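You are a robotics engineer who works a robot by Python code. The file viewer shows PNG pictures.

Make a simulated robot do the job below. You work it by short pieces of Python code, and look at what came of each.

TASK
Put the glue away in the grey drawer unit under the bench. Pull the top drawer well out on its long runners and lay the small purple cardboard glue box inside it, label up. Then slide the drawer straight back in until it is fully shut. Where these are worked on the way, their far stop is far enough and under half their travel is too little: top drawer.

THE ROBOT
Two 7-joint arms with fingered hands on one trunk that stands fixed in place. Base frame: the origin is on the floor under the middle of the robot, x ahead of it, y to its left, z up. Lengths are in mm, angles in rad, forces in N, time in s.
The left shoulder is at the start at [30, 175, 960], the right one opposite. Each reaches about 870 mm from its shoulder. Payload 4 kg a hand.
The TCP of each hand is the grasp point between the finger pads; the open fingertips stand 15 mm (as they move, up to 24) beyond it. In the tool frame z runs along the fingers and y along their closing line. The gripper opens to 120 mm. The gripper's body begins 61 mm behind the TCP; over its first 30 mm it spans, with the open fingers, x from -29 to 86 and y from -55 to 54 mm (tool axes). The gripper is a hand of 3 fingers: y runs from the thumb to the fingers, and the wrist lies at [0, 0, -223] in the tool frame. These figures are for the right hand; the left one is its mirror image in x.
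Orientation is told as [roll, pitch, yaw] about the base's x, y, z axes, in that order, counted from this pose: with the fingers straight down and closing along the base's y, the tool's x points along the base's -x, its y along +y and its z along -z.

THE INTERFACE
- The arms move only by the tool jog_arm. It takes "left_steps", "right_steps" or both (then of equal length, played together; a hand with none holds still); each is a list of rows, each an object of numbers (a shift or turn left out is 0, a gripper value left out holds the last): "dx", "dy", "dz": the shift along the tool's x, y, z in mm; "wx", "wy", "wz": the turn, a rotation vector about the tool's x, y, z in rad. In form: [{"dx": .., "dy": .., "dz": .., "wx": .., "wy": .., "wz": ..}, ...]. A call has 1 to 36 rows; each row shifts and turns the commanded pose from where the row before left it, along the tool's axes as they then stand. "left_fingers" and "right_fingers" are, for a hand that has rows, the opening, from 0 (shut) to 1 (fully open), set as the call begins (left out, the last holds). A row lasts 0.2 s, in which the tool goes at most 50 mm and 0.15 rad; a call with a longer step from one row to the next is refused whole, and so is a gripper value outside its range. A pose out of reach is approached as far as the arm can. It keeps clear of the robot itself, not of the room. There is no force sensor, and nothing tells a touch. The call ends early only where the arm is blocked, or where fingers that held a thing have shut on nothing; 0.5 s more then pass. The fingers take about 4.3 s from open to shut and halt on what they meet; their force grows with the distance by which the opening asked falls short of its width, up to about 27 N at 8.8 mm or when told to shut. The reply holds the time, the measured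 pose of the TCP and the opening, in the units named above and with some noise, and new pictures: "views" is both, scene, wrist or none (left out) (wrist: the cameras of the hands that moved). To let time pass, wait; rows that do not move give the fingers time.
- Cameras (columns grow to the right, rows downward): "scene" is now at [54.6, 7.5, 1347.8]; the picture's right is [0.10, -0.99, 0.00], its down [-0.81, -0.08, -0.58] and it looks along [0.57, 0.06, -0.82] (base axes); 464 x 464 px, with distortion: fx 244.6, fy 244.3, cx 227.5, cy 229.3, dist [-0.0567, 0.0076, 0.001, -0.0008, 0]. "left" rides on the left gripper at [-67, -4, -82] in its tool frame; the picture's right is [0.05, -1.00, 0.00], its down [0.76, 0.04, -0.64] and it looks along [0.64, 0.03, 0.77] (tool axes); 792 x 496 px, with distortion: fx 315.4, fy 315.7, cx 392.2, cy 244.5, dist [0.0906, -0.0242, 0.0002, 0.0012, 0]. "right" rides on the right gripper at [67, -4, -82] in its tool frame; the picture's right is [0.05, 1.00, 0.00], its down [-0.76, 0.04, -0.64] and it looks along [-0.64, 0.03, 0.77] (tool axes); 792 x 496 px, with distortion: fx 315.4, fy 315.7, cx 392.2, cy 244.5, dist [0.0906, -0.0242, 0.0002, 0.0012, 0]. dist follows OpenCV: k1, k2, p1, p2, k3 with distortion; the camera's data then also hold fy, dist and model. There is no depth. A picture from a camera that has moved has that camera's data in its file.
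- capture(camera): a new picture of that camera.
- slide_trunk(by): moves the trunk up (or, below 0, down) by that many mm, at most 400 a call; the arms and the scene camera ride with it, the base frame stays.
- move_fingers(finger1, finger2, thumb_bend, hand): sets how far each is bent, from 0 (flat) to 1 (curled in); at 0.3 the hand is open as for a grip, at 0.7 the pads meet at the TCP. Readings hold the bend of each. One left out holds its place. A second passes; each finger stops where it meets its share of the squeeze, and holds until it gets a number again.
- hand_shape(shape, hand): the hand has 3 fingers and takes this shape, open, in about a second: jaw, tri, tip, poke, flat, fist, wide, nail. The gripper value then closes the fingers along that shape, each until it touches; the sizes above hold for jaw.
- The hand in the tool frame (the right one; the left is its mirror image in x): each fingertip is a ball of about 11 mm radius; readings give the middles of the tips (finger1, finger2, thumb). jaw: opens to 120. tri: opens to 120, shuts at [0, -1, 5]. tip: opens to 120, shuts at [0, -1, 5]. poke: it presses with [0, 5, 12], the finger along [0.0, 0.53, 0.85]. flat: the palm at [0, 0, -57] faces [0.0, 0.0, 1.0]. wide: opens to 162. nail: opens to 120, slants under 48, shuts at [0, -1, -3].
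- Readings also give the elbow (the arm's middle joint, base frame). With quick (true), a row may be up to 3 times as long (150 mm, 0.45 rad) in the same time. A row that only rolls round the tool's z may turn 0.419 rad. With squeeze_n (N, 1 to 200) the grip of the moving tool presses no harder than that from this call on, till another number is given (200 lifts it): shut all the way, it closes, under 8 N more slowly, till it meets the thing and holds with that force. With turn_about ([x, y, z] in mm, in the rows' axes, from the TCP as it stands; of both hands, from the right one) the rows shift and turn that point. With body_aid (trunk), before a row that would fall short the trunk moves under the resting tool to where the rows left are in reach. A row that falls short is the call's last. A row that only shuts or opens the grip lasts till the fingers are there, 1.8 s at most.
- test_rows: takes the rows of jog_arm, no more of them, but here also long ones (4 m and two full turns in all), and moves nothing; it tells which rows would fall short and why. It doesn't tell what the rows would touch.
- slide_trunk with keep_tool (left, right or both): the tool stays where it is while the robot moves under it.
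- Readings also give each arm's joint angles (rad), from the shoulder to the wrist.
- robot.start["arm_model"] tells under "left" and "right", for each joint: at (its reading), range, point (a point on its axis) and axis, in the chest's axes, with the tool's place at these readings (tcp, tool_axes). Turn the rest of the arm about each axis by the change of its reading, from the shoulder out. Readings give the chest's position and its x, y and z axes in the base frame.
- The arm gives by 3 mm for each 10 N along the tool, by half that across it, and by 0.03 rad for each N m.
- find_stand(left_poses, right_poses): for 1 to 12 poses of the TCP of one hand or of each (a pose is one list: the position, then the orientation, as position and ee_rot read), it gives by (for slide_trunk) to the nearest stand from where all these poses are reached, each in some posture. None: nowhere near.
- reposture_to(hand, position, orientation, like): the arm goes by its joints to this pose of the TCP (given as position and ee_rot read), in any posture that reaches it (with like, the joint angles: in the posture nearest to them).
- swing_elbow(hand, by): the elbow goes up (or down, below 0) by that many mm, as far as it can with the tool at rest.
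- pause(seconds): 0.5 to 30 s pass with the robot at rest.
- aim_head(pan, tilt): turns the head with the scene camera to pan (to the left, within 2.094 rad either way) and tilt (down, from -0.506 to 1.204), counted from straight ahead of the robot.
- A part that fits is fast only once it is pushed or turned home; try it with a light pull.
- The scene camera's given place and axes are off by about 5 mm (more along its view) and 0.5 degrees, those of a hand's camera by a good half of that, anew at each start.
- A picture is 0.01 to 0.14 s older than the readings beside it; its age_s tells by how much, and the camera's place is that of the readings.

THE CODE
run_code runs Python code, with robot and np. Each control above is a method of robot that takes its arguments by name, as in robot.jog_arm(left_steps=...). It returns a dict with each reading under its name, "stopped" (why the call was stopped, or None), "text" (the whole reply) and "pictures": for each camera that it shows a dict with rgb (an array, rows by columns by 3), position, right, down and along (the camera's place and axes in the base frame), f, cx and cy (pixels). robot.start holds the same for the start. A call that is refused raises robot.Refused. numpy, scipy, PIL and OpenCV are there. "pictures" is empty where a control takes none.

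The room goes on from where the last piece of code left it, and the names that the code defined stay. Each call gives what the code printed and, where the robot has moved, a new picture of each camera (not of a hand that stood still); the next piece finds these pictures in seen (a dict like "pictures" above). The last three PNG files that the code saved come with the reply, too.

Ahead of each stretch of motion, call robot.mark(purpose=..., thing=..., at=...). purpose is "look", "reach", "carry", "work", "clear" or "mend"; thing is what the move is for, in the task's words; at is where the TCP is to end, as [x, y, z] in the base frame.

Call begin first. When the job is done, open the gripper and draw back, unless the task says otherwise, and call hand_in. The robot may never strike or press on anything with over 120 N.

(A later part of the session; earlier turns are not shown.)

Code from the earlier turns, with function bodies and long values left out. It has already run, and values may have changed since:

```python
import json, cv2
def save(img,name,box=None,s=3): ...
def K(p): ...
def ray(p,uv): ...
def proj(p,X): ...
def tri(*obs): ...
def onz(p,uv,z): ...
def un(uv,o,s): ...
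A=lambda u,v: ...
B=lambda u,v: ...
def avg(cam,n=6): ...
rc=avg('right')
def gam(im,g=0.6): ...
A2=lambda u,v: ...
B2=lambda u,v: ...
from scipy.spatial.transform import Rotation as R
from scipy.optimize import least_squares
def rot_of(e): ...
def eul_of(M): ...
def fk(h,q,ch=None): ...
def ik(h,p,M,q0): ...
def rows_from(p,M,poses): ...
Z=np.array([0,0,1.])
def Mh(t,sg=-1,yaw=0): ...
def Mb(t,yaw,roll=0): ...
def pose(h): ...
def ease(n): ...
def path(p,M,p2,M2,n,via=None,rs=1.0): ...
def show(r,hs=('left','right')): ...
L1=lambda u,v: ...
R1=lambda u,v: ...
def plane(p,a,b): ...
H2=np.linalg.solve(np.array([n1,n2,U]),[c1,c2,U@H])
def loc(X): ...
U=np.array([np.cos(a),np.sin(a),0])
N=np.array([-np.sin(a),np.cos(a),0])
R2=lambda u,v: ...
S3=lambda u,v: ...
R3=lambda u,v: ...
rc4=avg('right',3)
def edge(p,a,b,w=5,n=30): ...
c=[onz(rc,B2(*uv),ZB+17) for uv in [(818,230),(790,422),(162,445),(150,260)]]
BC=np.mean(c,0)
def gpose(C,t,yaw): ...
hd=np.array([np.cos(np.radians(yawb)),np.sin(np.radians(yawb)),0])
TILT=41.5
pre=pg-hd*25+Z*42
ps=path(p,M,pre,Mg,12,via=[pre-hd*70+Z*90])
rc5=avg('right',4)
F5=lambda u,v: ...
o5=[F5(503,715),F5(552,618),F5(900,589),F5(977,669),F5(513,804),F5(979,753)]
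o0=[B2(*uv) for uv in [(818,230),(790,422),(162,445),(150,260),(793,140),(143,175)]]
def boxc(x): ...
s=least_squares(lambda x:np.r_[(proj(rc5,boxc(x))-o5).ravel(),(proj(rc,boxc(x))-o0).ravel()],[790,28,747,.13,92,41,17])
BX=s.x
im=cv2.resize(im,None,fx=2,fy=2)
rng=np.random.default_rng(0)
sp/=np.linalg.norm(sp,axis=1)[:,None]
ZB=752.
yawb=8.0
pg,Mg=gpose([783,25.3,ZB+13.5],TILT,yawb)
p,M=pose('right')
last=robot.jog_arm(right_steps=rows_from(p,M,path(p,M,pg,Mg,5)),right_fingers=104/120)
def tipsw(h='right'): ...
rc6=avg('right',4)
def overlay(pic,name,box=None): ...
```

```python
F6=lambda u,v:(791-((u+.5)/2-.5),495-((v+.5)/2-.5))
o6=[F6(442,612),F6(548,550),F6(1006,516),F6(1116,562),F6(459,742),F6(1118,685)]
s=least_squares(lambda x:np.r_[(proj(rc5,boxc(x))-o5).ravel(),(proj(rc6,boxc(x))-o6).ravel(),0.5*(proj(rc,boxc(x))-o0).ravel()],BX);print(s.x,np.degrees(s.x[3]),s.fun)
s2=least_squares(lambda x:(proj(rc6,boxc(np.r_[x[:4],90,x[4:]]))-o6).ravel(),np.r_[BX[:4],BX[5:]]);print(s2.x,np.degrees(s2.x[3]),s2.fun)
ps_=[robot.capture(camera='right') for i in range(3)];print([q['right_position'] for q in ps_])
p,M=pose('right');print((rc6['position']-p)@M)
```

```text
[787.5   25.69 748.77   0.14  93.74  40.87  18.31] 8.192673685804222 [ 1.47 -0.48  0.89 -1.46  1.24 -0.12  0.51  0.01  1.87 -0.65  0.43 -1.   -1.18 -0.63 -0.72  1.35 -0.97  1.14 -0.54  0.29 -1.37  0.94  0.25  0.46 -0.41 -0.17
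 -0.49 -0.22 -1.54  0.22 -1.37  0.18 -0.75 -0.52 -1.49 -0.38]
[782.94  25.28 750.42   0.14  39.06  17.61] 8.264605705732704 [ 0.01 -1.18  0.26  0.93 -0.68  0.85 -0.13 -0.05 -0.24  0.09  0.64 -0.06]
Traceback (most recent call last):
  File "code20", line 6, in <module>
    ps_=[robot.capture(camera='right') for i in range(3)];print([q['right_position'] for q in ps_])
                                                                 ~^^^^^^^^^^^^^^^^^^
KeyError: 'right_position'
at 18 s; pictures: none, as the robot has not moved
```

```python
p,M=pose('right')
hd=np.array([np.cos(np.radians(8.2)),np.sin(np.radians(8.2)),0])
M2=R.from_rotvec(-hd*np.radians(1.2)).as_matrix()@M
p2=p+np.array([1.2,0.5,-3.8])
last=robot.jog_arm(right_steps=rows_from(p,M,path(p,M,p2,M2,2)));show(last,['right']);print(p2,tipsw())
if not last['stopped']:
    last=robot.jog_arm(right_steps=[{},{},{}],right_fingers=82/120,squeeze_n=10);show(last,['right']);print(tipsw())
rc7=avg('right',3);overlay(rc7,'a.png')
```

```text
t 19.2 stopped None chest [2.2, 2.3, 959.7]
right [786.8, 24.8, 771.5] [0.105, -0.721, -0.012] gap 104.2 [0.36, 0.36, 0.35] [[14.4, 62.5, 4.9], [-15.2, 62.0, 5.0], [0.8, -64.0, 3.9]] [-0.255, 1.419, 0.003, 0.579, -0.665, 0.562, -1.009] [353.6, -101.2, 1001.6]
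[786.7  25.6 770.3] [[775.63  87.61 763.25]
 [797.96  86.85 782.68]
 [792.43 -38.51 763.02]]
t 20.9 stopped None chest [2.2, 2.2, 959.7]
right [786.0, 22.7, 772.4] [0.106, -0.718, -0.015] gap 80.0 [0.41, 0.46, 0.43] [[14.7, 55.1, 3.9], [-15.0, 45.8, 5.0], [-0.3, -52.2, 3.6]] [-0.253, 1.421, 0.009, 0.574, -0.661, 0.569, -1.016] [353.6, -101.2, 1001.6]
[[774.47  78.08 764.2 ]
 [798.07  68.6  782.17]
 [791.44 -28.91 765.74]]
at 21 s; pictures: scene, right, a.png
```

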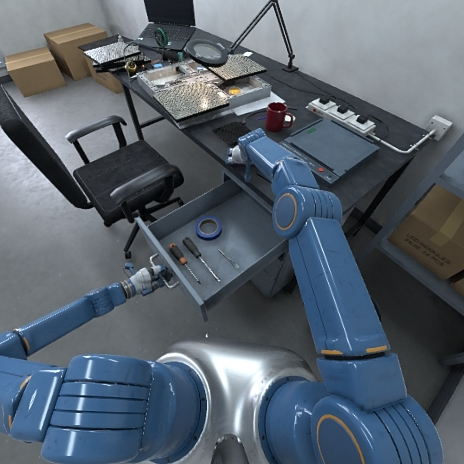

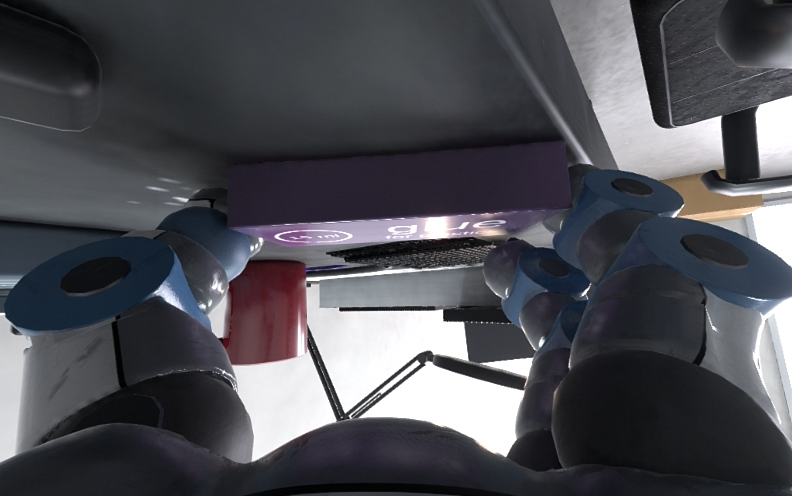

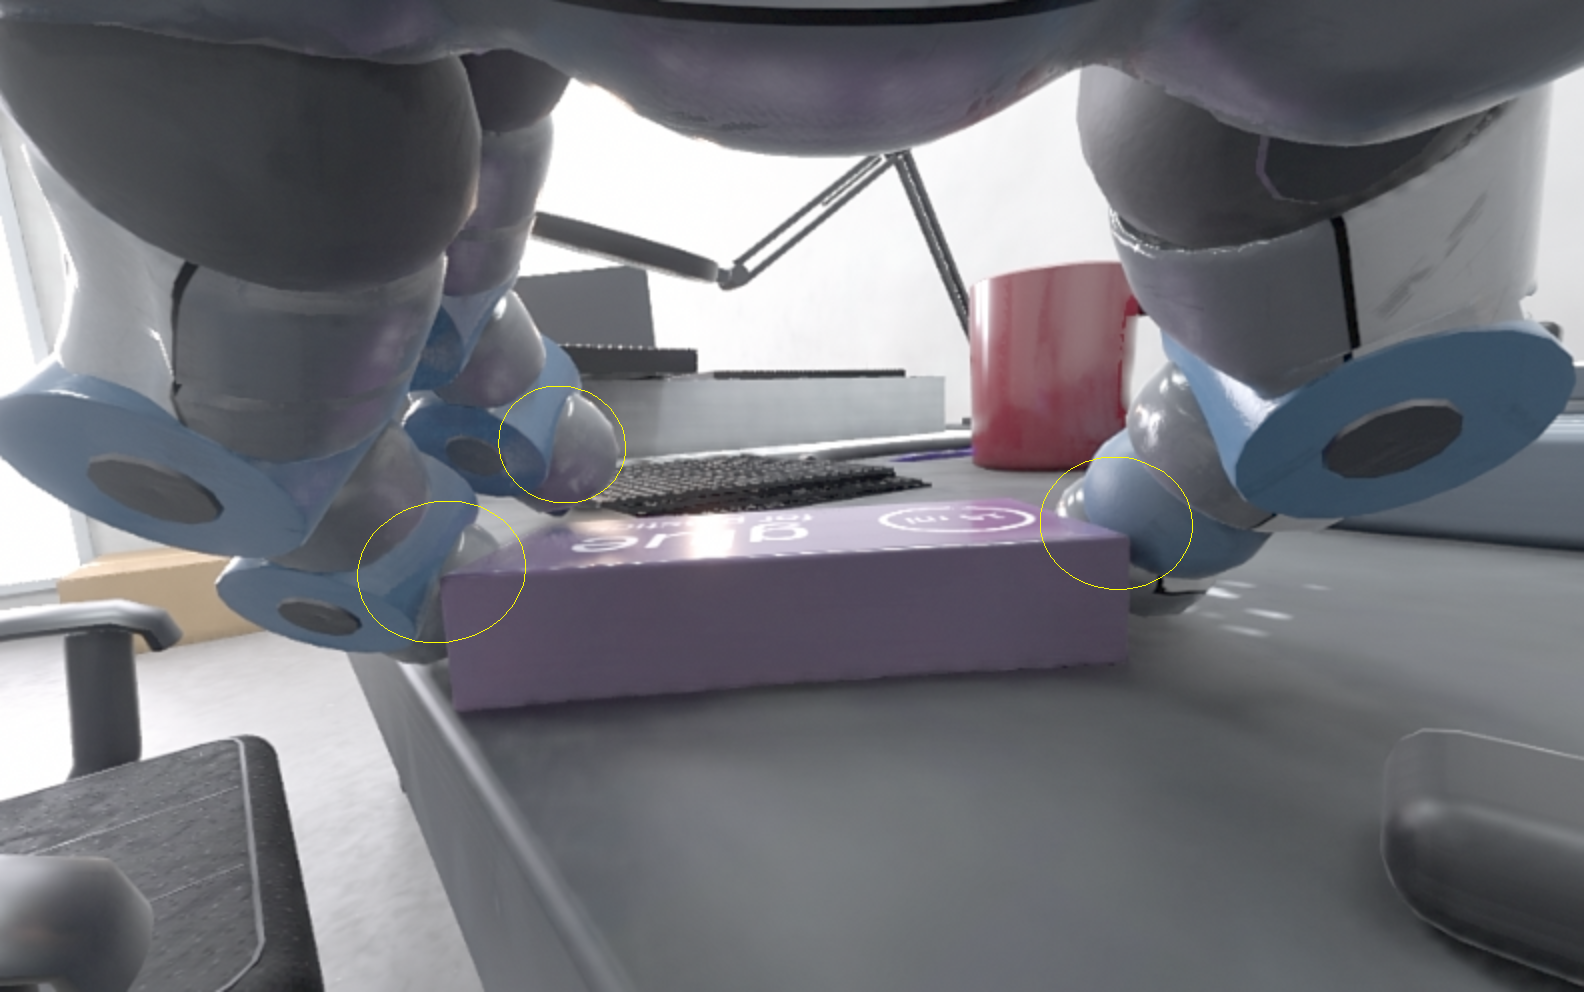

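```python
PG,MG=pose('right')
def W(u,n,z): return H2*np.array([1,1,0])+U*u+N*n+Z*z
robot.mark(purpose='carry',thing='purple glue box',at=W(-10,48,532).tolist())
last=robot.jog_arm(right_steps=rows_from(PG,MG,path(PG,MG,PG+Z*28,MG,4)));show(last,['right'])
rc8=avg('right',3);overlay(rc8,'a.png')
```

```text
t 22.2 stopped None chest [2.2, 2.2, 959.7]
right [786.6, 24.4, 799.2] [0.106, -0.718, -0.013] gap 82.2 [0.41, 0.44, 0.43] [[15.2, 53.9, 3.7], [-15.0, 50.5, 4.7], [-0.2, -53.4, 2.7]] [-0.265, 1.381, 0.021, 0.572, -0.651, 0.614, -1.035] [353.5, -103.8, 1015.0]
at 22 s; pictures: scene, right, a.png
```

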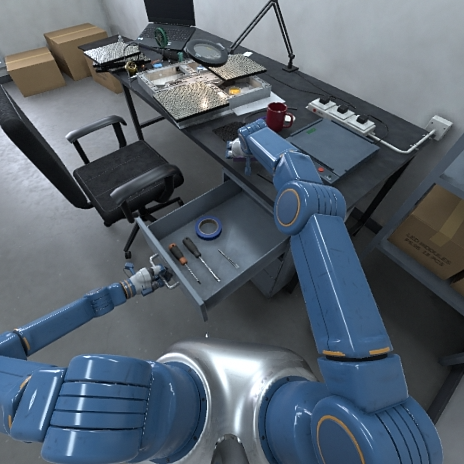

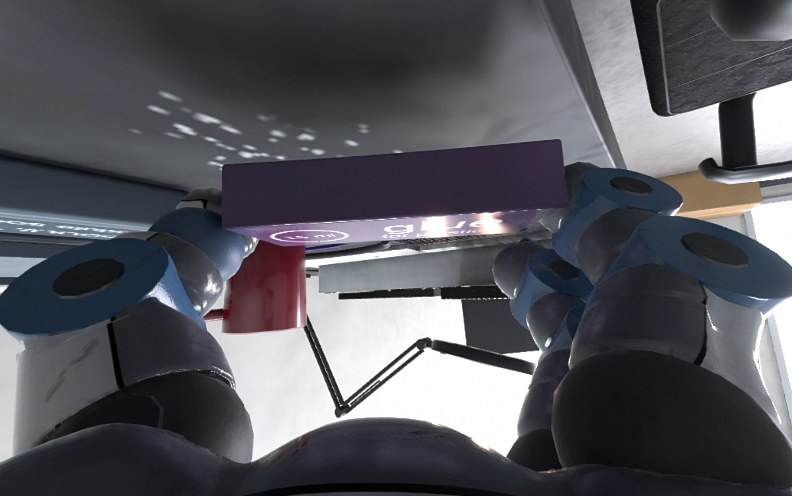

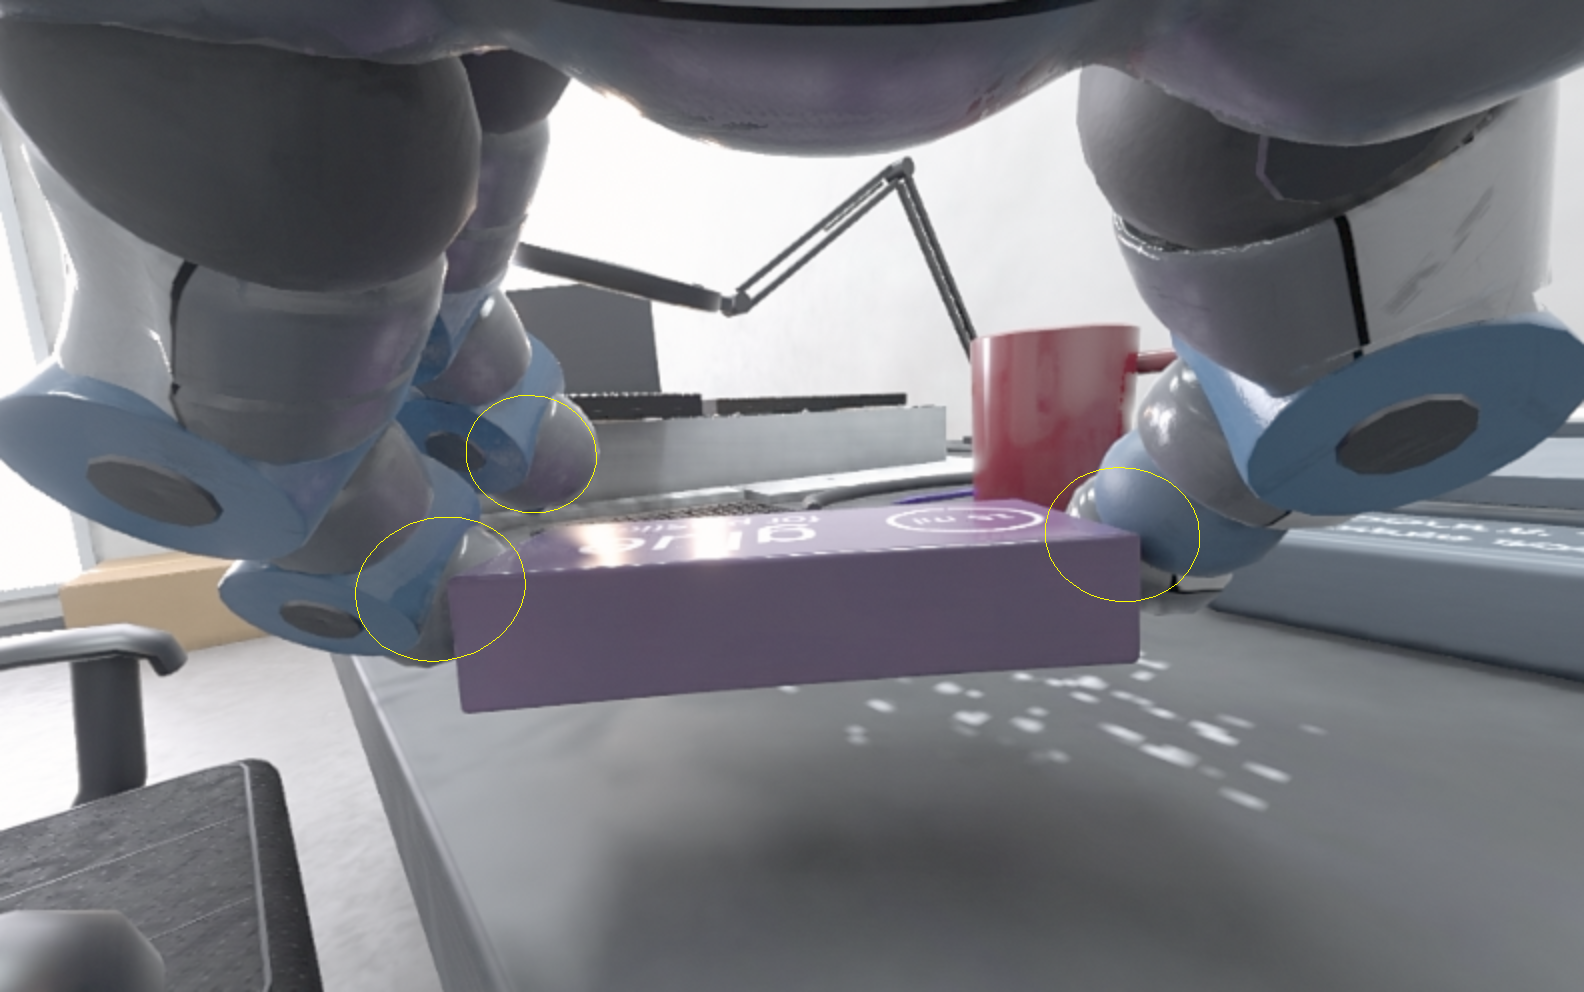

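```python
p,M=pose('right');MP=R.from_rotvec(Z*np.radians(-3)).as_matrix()@M
tgt=W(-33,52,585)
ps=path(p,M,tgt,MP,20,via=[W(40,20,845),W(-30,85,850),W(-33,60,730)])
pts=np.array([[0,-80,-25],[0,-70,15],[-15,-65,15],[30,-55,-90],[0,-50,-223],[90,0,-140]])
for a_,b_ in ps: print(loc(a_),[loc(a_+b_@q).round().tolist() for q in pts[[0,1,4,5]]])
rows=rows_from(p,M,ps)
print(robot.test_rows(right_steps=rows_from(p,M,ps+[(W(-33,48,525),MP)]))['text'])
q,e=ik('right',W(-33,48,525),MP,last['right_joint angles']);print(q,e,[loc(x) for x in fk('right',q)[2][3:]])
```

```text
[ 98.5 -76.9 803.1] [[32.0, -126.0, 816.0], [60.0, -135.0, 786.0], [-53.0, -25.0, 966.0], [-23.0, 28.0, 849.0]]
[ 90.5 -64.3 808.2] [[24.0, -113.0, 821.0], [52.0, -122.0, 791.0], [-61.0, -12.0, 971.0], [-30.0, 40.0, 854.0]]
[ 80.5 -49.4 813.7] [[14.0, -98.0, 826.0], [42.0, -107.0, 797.0], [-71.0, 3.0, 977.0], [-40.0, 56.0, 859.0]]
[ 68.9 -32.9 819. ] [[2.0, -82.0, 831.0], [30.0, -90.0, 802.0], [-82.0, 20.0, 982.0], [-52.0, 72.0, 865.0]]
[ 56.2 -15.8 823. ] [[-11.0, -64.0, 835.0], [17.0, -73.0, 806.0], [-95.0, 37.0, 986.0], [-64.0, 90.0, 869.0]]
[ 42.9   0.8 825.1] [[-24.0, -48.0, 838.0], [3.0, -56.0, 808.0], [-108.0, 54.0, 988.0], [-77.0, 107.0, 871.0]]
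[ 29.6  16.3 824.3] [[-38.0, -32.0, 837.0], [-10.0, -41.0, 808.0], [-121.0, 70.0, 987.0], [-90.0, 123.0, 870.0]]
[ 16.8  29.9 820. ] [[-51.0, -18.0, 832.0], [-23.0, -27.0, 803.0], [-134.0, 84.0, 983.0], [-102.0, 137.0, 866.0]]
[  5.2  41.2 811.6] [[-63.0, -7.0, 824.0], [-35.0, -16.0, 795.0], [-145.0, 96.0, 975.0], [-114.0, 148.0, 857.0]]
[ -5.   49.7 799. ] [[-73.0, 2.0, 811.0], [-45.0, -7.0, 782.0], [-155.0, 105.0, 962.0], [-124.0, 157.0, 845.0]]
[-13.5  55.6 782.3] [[-82.0, 8.0, 795.0], [-54.0, -1.0, 766.0], [-164.0, 112.0, 945.0], [-132.0, 164.0, 828.0]]
[-20.2  59.1 761.8] [[-88.0, 12.0, 774.0], [-61.0, 3.0, 745.0], [-170.0, 116.0, 925.0], [-138.0, 168.0, 808.0]]
[-25.2  60.4 738.4] [[-94.0, 14.0, 751.0], [-66.0, 4.0, 722.0], [-175.0, 118.0, 902.0], [-143.0, 169.0, 784.0]]
[-28.6  60.2 713.1] [[-97.0, 14.0, 725.0], [-70.0, 4.0, 696.0], [-178.0, 118.0, 876.0], [-146.0, 169.0, 759.0]]
[-30.8  59.  686.8] [[-100.0, 13.0, 699.0], [-72.0, 3.0, 670.0], [-180.0, 117.0, 850.0], [-148.0, 168.0, 732.0]]
[-32.   57.3 661. ] [[-101.0, 11.0, 673.0], [-73.0, 1.0, 644.0], [-181.0, 116.0, 824.0], [-148.0, 167.0, 707.0]]
[-32.7  55.5 636.8] [[-102.0, 9.0, 649.0], [-74.0, -0.0, 620.0], [-182.0, 114.0, 800.0], [-149.0, 166.0, 682.0]]
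[-32.9  53.9 615.4] [[-102.0, 8.0, 628.0], [-74.0, -2.0, 599.0], [-182.0, 113.0, 778.0], [-149.0, 164.0, 661.0]]
[-33.   52.8 597.8] [[-102.0, 7.0, 610.0], [-75.0, -3.0, 581.0], [-182.0, 112.0, 761.0], [-149.0, 163.0, 643.0]]
[-33.  52. 585.] [[-102.0, 6.0, 597.0], [-75.0, -4.0, 568.0], [-182.0, 112.0, 748.0], [-149.0, 163.0, 631.0]]
every row is in reach
right fingertips at the last pose, as now bent (base frame): [[585.0, 76.0, 516.0], [609.0, 71.0, 535.0], [596.0, -32.0, 518.0]]
[ 0.21  1.62  0.51  1.45 -2.61  0.85  0.47] 0.025800531482170205 [array([-360.3,   55.8,  897.5]), array([-279.9,   62.2,  830.7]), array([-146.2,  142.5,  691.7]), array([-110.6,  112.8,  639.3])]
at 22 s; pictures: scene
```

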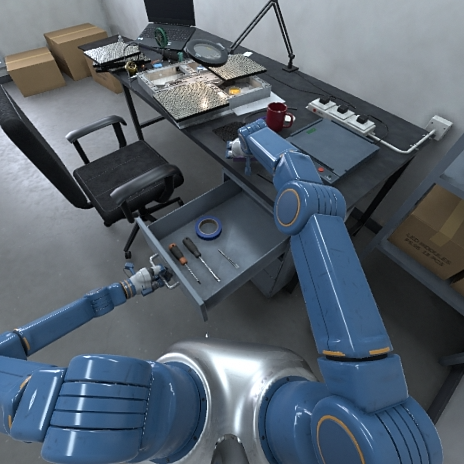

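```python
tgt=W(-30,52,580)
rows=rows_from(p,M,path(p,M,tgt,MP,20,via=[W(40,20,840),W(-28,88,850),W(-30,60,730)]))
robot.mark(purpose='carry',thing='purple glue box',at=W(-30,48,532).tolist())
last=robot.jog_arm(right_steps=rows);show(last);print(loc(last['right_position']))
rc9=avg('right',4);sc9=avg('scene',3);overlay(rc9,'a.png')
save(gam(sc9['rgb'],.6),'b.png',(130,150,310,330),6)
```

```text
t 26.7 stopped None chest [2.5, 0.3, 959.6]
left [398.9, 262.4, 579.1] [-1.223, 0.003, 0.793] gap 2.3 [0.75, 0.75, 0.82] [[-16.4, 5.8, 4.8], [15.7, 6.1, 4.6], [-0.2, -2.0, -4.3]] [1.674, 1.485, 0.827, 1.855, 0.14, 0.382, 0.719] [23.3, 489.7, 851.8]
right [592.4, 24.9, 581.2] [0.106, -0.712, -0.063] gap 82.7 [0.41, 0.44, 0.43] [[15.2, 53.9, 3.7], [-15.0, 50.5, 4.7], [-0.2, -53.4, 2.7]] [-0.922, 1.712, -0.904, 1.58, -0.386, -0.386, -0.154] [248.2, 78.8, 978.3]
[-32.   52.2 581.2]
at 27 s; pictures: scene, right, a.png, b.png
```

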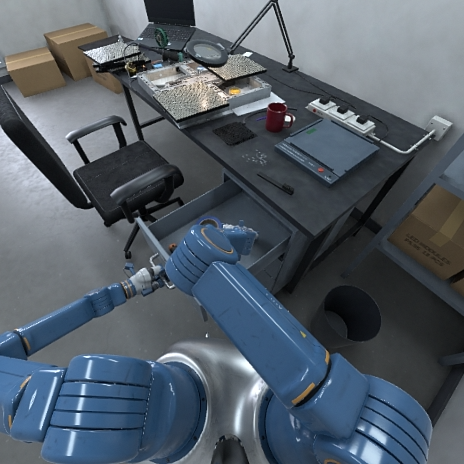

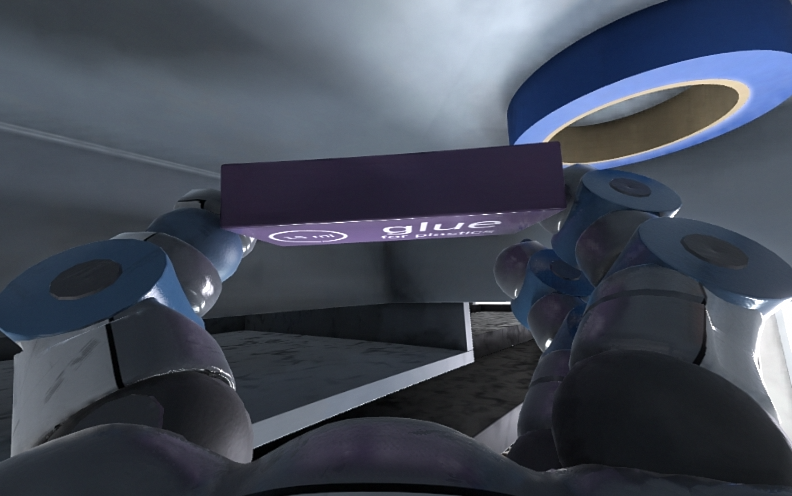

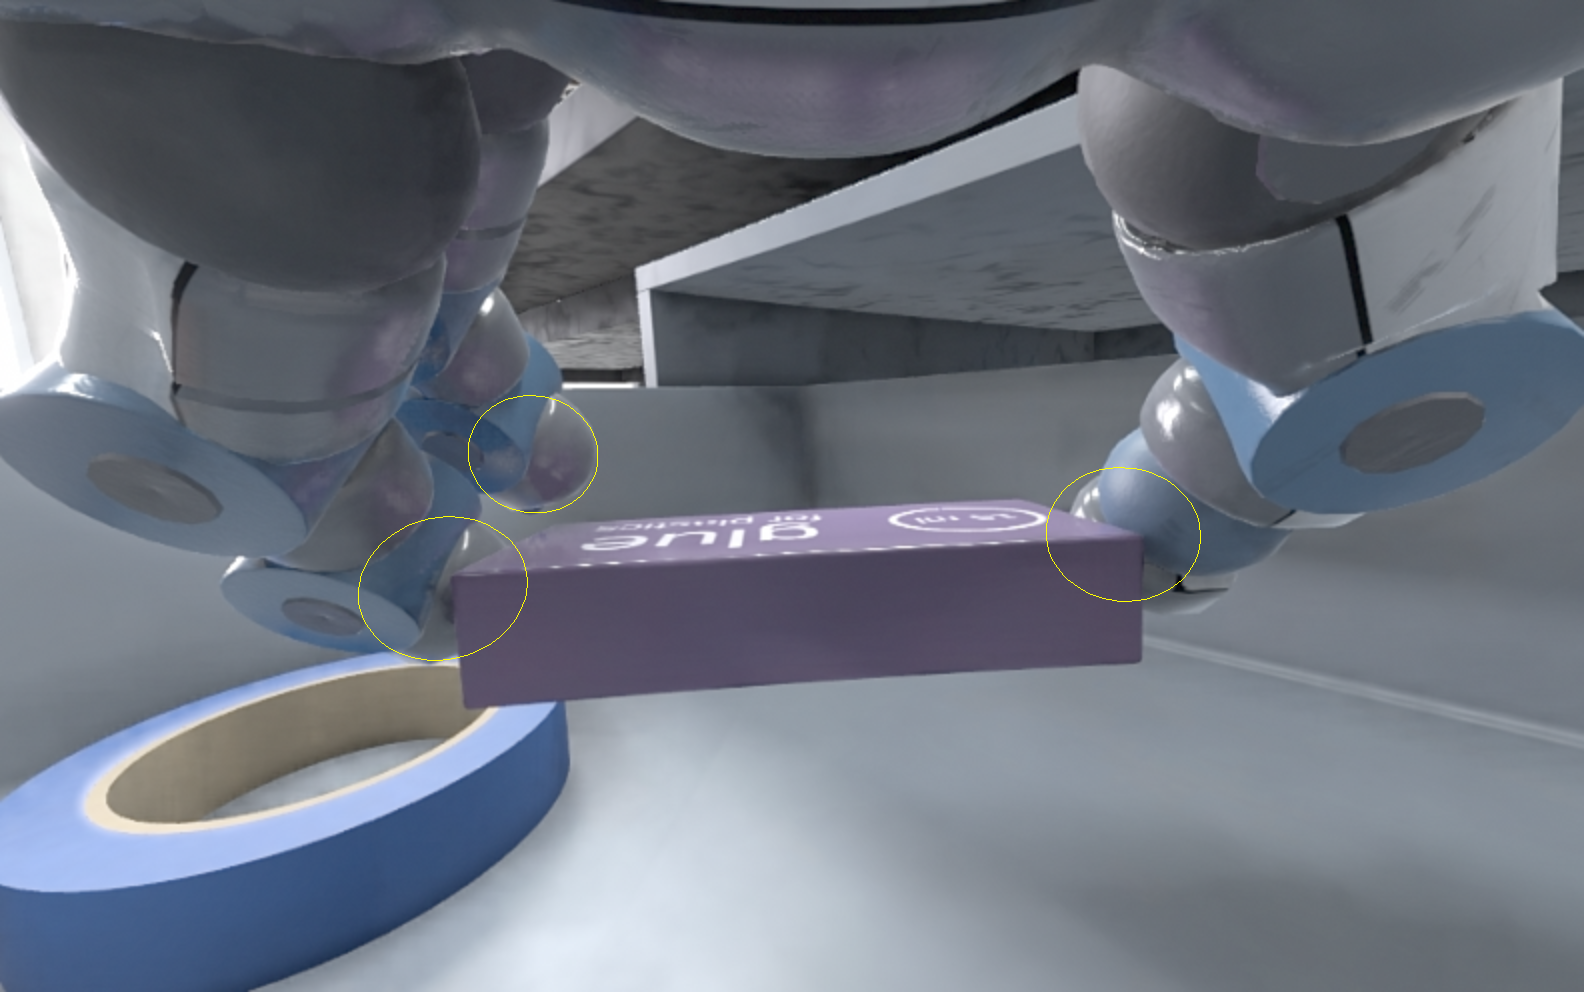

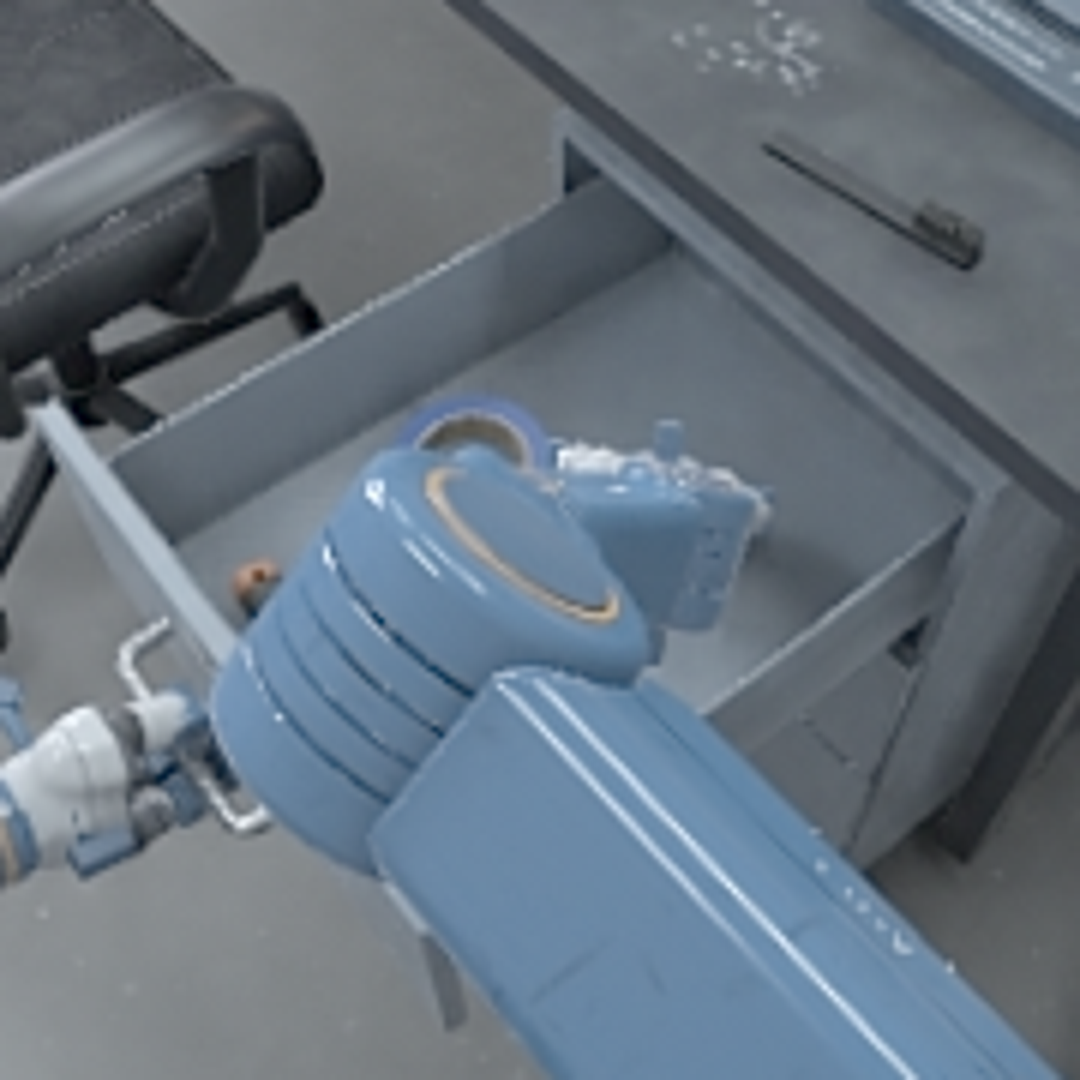

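```python
top9=[F6(*u) for u in [(0,885),(100,888),(200,870),(300,843),(400,803),(500,748),(555,707),(0,800),(100,745),(200,703),(300,671)]]
bot9=[F6(*u) for u in [(255,990),(350,952),(450,893),(520,836),(565,780)]]
top4=[R3(*u) for u in [(633,440),(660,489),(715,506),(790,480),(838,410),(843,365),(815,320),(760,307),(700,332),(650,385)]]
def oz(p,uv,z):
    o,d=ray(p,uv);return o+d*(z-o[2])/d[2]
def f(x):
    return [np.linalg.norm(oz(p_,u,z)[:2]-x[:2])-x[2] for p_,us,z in ((rc9,top9,x[3]),(rc4,top4,x[3]),(rc9,bot9,x[4])) for u in us]
s=least_squares(f,np.r_[W(90,108,0)[:2],48,535,513]);print(s.x,loc(np.r_[s.x[:2],0]),s.fun)
print([loc(t) for t in tipsw()], loc(rc9['position']))
```

```text
[648.72 158.34  56.67 516.74 490.43] [102.4 106.    0. ] [ 0.38 -0.27 -0.86 -0.49 -0.87 -0.6   2.6   1.39 -1.23 -1.25  0.36  0.41 -1.53 -0.55  1.82 -0.66 -0.11  0.57  1.32 -0.49 -0.89  0.26  0.31 -0.54 -0.61  1.53]
[array([  0.2,  97.3, 572.8]), array([ 13.4,  77.3, 591.5]), array([-68.2,  13.3, 575. ])] [-110.   122.5  598.9]
at 27 s; pictures: none, as the robot has not moved
```

```python
p,M=pose('right');MP=R.from_rotvec(Z*np.radians(-3)).as_matrix()@MG
robot.mark(purpose='carry',thing='purple glue box',at=W(-36,44,514).tolist())
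last=robot.jog_arm(right_steps=rows_from(p,M,path(p,M,W(-35,46,540),MP,5)));show(last,['right']);print(loc(last['right_position']))
rc10=avg('right',4);overlay(rc10,'a.png')
```

```text
t 28.0 stopped None chest [2.6, 0.2, 959.5]
right [596.1, 20.1, 539.0] [0.105, -0.72, -0.071] gap 82.7 [0.41, 0.44, 0.43] [[15.2, 53.9, 3.7], [-15.0, 50.5, 4.7], [-0.2, -53.4, 2.7]] [-0.88, 1.833, -0.922, 1.477, -0.305, -0.387, -0.155] [253.0, 74.2, 937.6]
[-32.8  46.2 539. ]
at 28 s; pictures: scene, right, a.png
```

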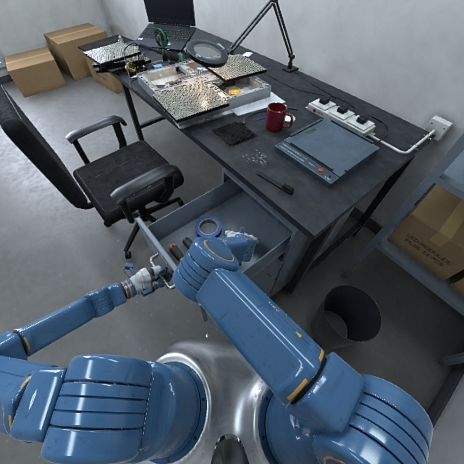

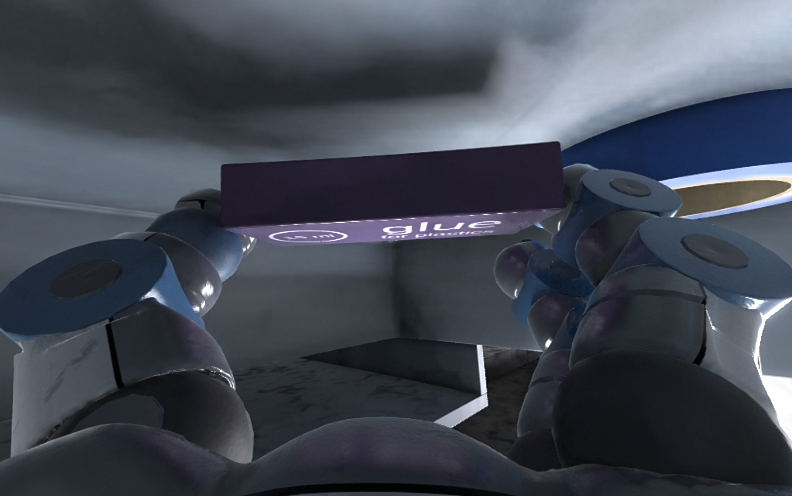

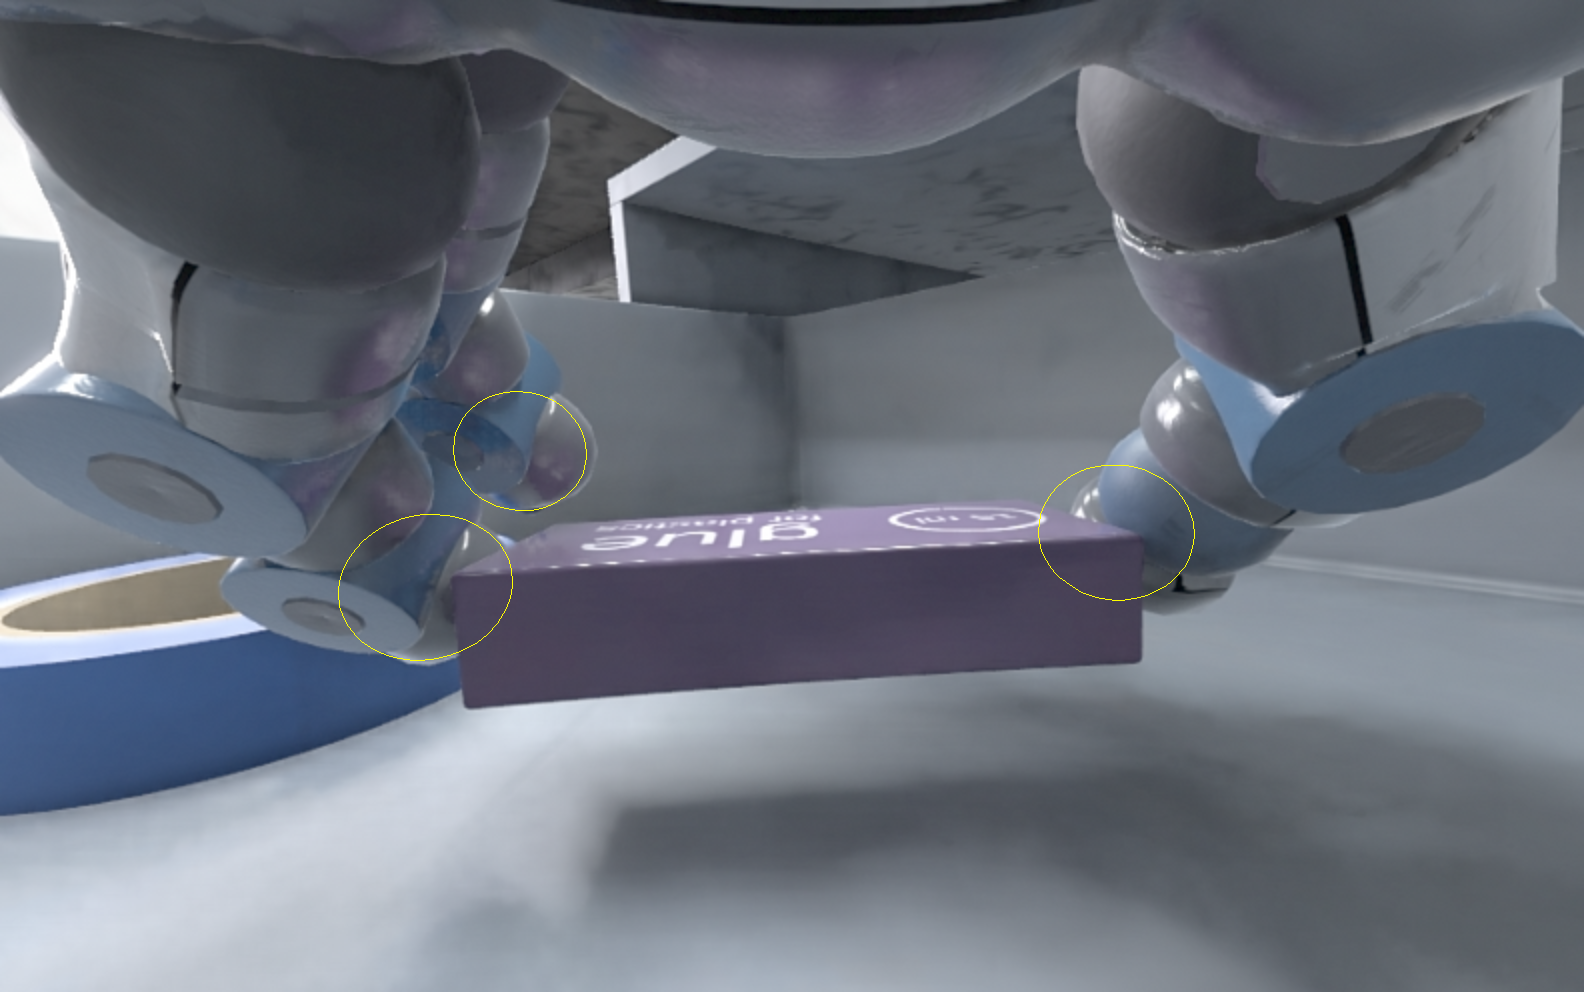

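```python
top10=[F6(*u) for u in [(0,668),(100,659),(200,644),(260,631),(0,592),(100,569),(185,555)]]
bot10=[F6(*u) for u in [(0,814),(100,804),(200,783),(300,754),(400,716),(455,686)]]
for w4 in (1,0.1):
    def f(x):
        return [w*(np.linalg.norm(oz(p_,u,z)[:2]-x[:2])-x[2]) for p_,us,z,w in ((rc9,top9,x[3],1),(rc4,top4,x[3],w4),(rc9,bot9,x[4],1),(rc10,top10,x[3],.5),(rc10,bot10,x[4],1)) for u in us]
    s=least_squares(f,np.r_[W(100,108,0)[:2],55,520,493]);print(s.x,loc(np.r_[s.x[:2],0]),np.abs(s.fun).max())
n1,c1=plane(rc9,F6(1150,641),F6(1583,741));n2,c2=plane(rc10,F6(1270,561),F6(1583,596))
print(loc(np.linalg.solve(np.array([n1,n2,U]),[c1,c2,U@W(-50,0,0)])))
print(loc(rc10['position']),rc7['position'],[loc(t) for t in tipsw()])
```

```text
[647.54 156.87  56.49 517.89 492.73] [100.5 105.8   0. ] 3.097344763266946
[644.81 154.12  55.38 518.94 494.  ] [ 96.7 105.8   0. ] 1.7686282214378508
[ -50.  -155.8  494. ]
[-110.4  115.2  555.5] [681.   12.4 787.7] [array([ -0.2,  91. , 530.5]), array([ 12.7,  71. , 549.4]), array([-69.3,   7.5, 532.9])]
at 28 s; pictures: none, as the robot has not moved
```

```python
p,M=pose('right')
last=robot.jog_arm(right_steps=rows_from(p,M,path(p,M,p-Z*24-N*2,M,5)));show(last,['right']);print(loc(last['right_position']))
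rc11=avg('right',3);overlay(rc11,'a.png')
```

```text
t 30.0 stopped None chest [2.5, 0.3, 959.5]
right [598.2, 19.0, 516.3] [0.107, -0.72, -0.071] gap 82.2 [0.41, 0.44, 0.43] [[14.5, 53.9, 4.0], [-15.0, 50.5, 4.7], [-0.2, -53.4, 2.7]] [-0.853, 1.897, -0.929, 1.407, -0.267, -0.375, -0.159] [255.9, 70.0, 913.6]
[-32.2  43.9 516.3]
at 30 s; pictures: scene, right, a.png
```

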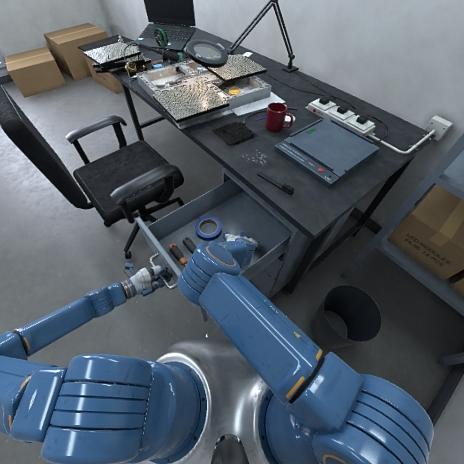

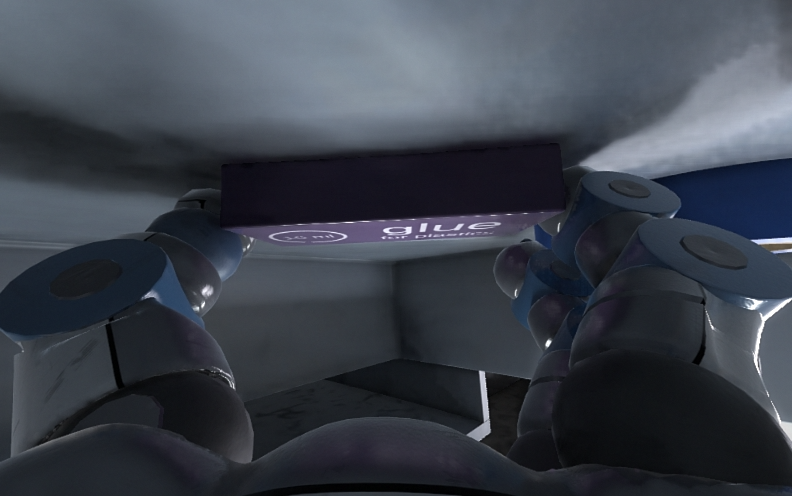

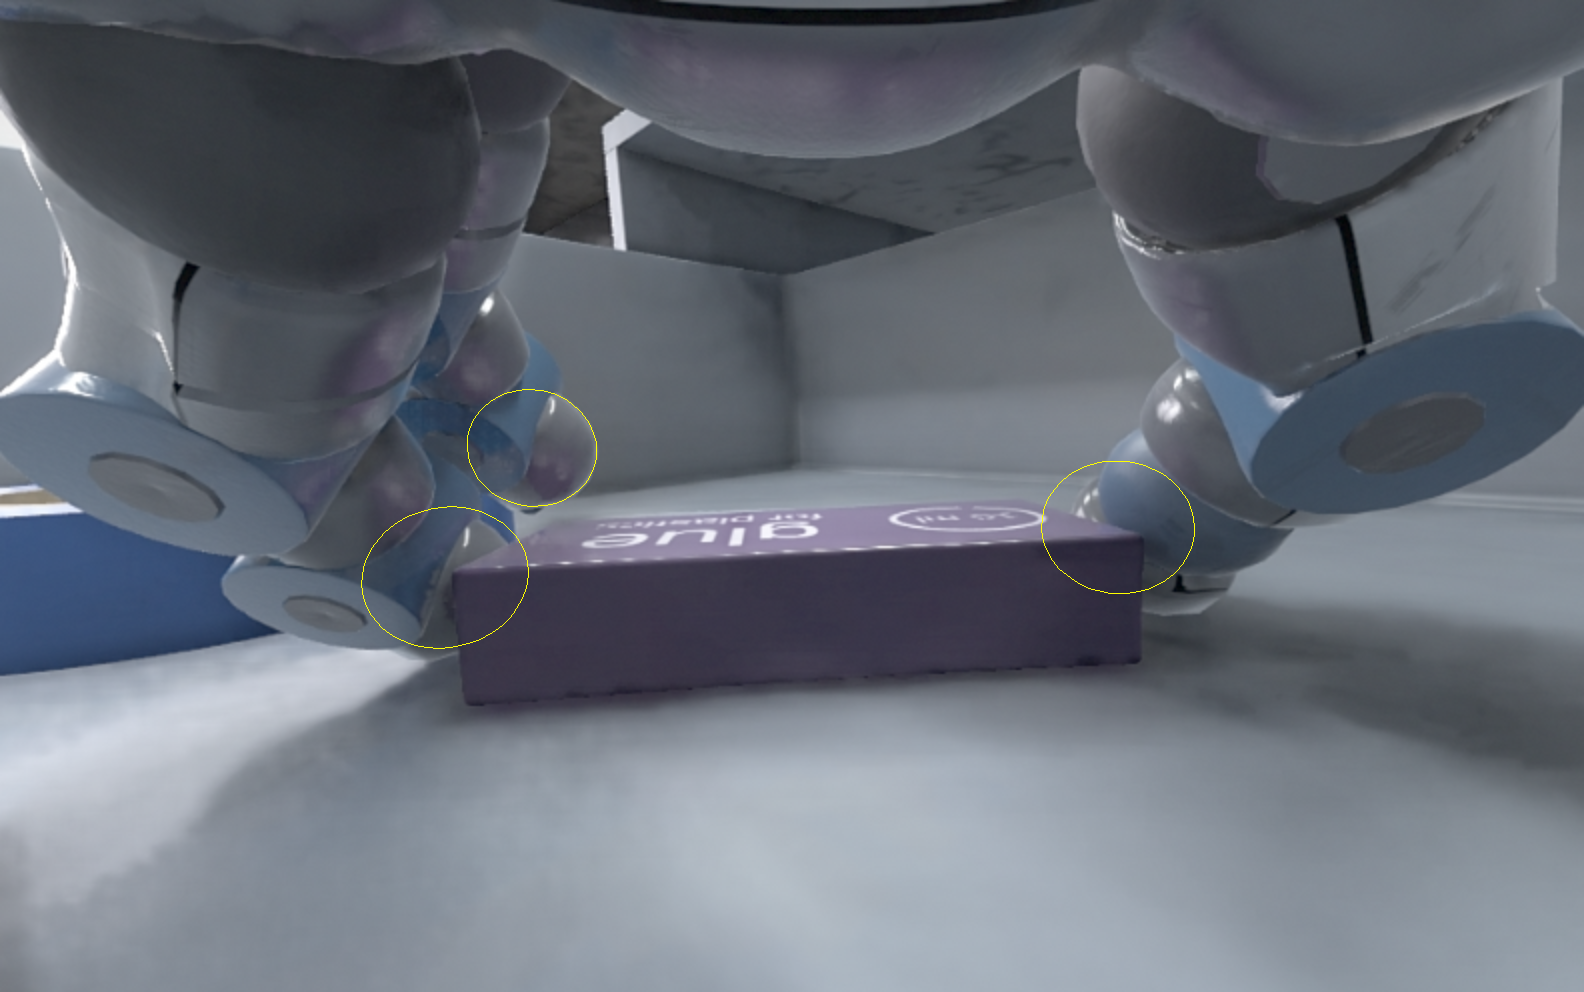

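```python
p,M=pose('right');end=np.array([520,-20,900.]);Me=Mb(0,0)
ps=[(p,M)]*4+[(p+Z*z,M) for z in (5,14,28,46)]
p1=p+Z*46
w=R.from_matrix(M.T@Me).as_rotvec();cp=[p1,W(-32,66,780),end];n=12
for i in range(1,n+1):
    s=i/n;s=0.55*s+0.45*(3*s*s-2*s**3)
    ps.append(((1-s)**2*cp[0]+2*s*(1-s)*cp[1]+s*s*cp[2],M@R.from_rotvec(w*s).as_matrix()))
for a_,b_ in ps[7:]: print(loc(a_),[loc(a_+b_@q).round().tolist() for q in pts[[0,1,4,5]]])
rows=rows_from(p,M,ps)
ok=all(loc(a_+b_@pts[5])[0]>-165 or (a_+b_@pts[5])[2]>680 for a_,b_ in ps)
t=robot.test_rows(right_steps=rows)['text'];print(t,ok)
if ok and t.startswith('every'):
    robot.mark(purpose='clear',thing='purple glue box',at=end.tolist())
    last=robot.jog_arm(right_steps=rows,right_fingers=104/120);show(last)
    rc12=avg('right',3);sc12=avg('scene',3)
    save(gam(sc12['rgb'],.6),'b.png',(130,150,310,330),6)
```

```text
[-32.2  43.9 562.3] [[-102.0, -2.0, 575.0], [-74.0, -12.0, 546.0], [-181.0, 104.0, 725.0], [-147.0, 155.0, 608.0]]
[-32.4  46.3 585.8] [[-101.0, 0.0, 599.0], [-75.0, -9.0, 569.0], [-176.0, 102.0, 754.0], [-146.0, 156.0, 637.0]]
[-33.4  49.2 615.2] [[-102.0, 3.0, 630.0], [-76.0, -6.0, 598.0], [-170.0, 99.0, 791.0], [-145.0, 157.0, 675.0]]
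[-35.7  52.4 648.6] [[-103.0, 5.0, 664.0], [-79.0, -2.0, 632.0], [-164.0, 95.0, 832.0], [-145.0, 158.0, 717.0]]
[-39.5  55.7 684.1] [[-106.0, 8.0, 701.0], [-84.0, 2.0, 667.0], [-159.0, 90.0, 876.0], [-145.0, 157.0, 763.0]]
[-45.2  59.  720.3] [[-110.0, 10.0, 739.0], [-90.0, 6.0, 703.0], [-154.0, 84.0, 920.0], [-146.0, 157.0, 809.0]]
[-52.8  62.  755.6] [[-117.0, 12.0, 776.0], [-99.0, 10.0, 739.0], [-150.0, 78.0, 962.0], [-149.0, 155.0, 855.0]]
[-62.   64.7 788.9] [[-125.0, 13.0, 810.0], [-109.0, 13.0, 772.0], [-147.0, 70.0, 1001.0], [-152.0, 152.0, 898.0]]
[-72.6  67.  819.2] [[-134.0, 14.0, 842.0], [-120.0, 16.0, 803.0], [-146.0, 63.0, 1036.0], [-157.0, 149.0, 937.0]]
[-84.   68.9 845.9] [[-144.0, 15.0, 869.0], [-132.0, 18.0, 830.0], [-146.0, 55.0, 1066.0], [-162.0, 146.0, 971.0]]
[-95.5  70.3 868.5] [[-154.0, 16.0, 893.0], [-144.0, 20.0, 853.0], [-147.0, 48.0, 1090.0], [-168.0, 142.0, 1000.0]]
[-106.1   71.4  886.6] [[-164.0, 16.0, 911.0], [-155.0, 22.0, 871.0], [-148.0, 42.0, 1109.0], [-174.0, 139.0, 1023.0]]
[-114.9   72.1  900. ] [[-172.0, 16.0, 925.0], [-165.0, 23.0, 885.0], [-150.0, 37.0, 1123.0], [-178.0, 136.0, 1040.0]]
every row is in reach
right fingertips at the last pose, as now bent (base frame): [[504.0, 34.0, 894.0], [533.0, 30.0, 893.0], [518.0, -74.0, 895.0]] True
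t 35.6 stopped None chest [2.6, 0.2, 959.5]
left [398.9, 262.4, 579.1] [-1.223, 0.002, 0.794] gap 2.3 [0.75, 0.75, 0.82] [[-16.4, 5.8, 4.8], [15.7, 6.1, 4.6], [-0.2, -2.0, -4.3]] [1.674, 1.485, 0.827, 1.855, 0.14, 0.382, 0.719] [23.3, 489.7, 851.8]
right [517.6, -18.6, 898.5] [0.0, -0.004, 0.004] gap 103.2 [0.35, 0.36, 0.36] [[15.5, 62.7, 3.3], [-15.4, 62.4, 4.8], [0.5, -64.2, 3.1]] [-0.293, 0.714, 0.157, 1.412, -0.456, 1.203, -0.949] [263.1, -182.8, 1201.5]
at 36 s; pictures: scene, right, b.png
```

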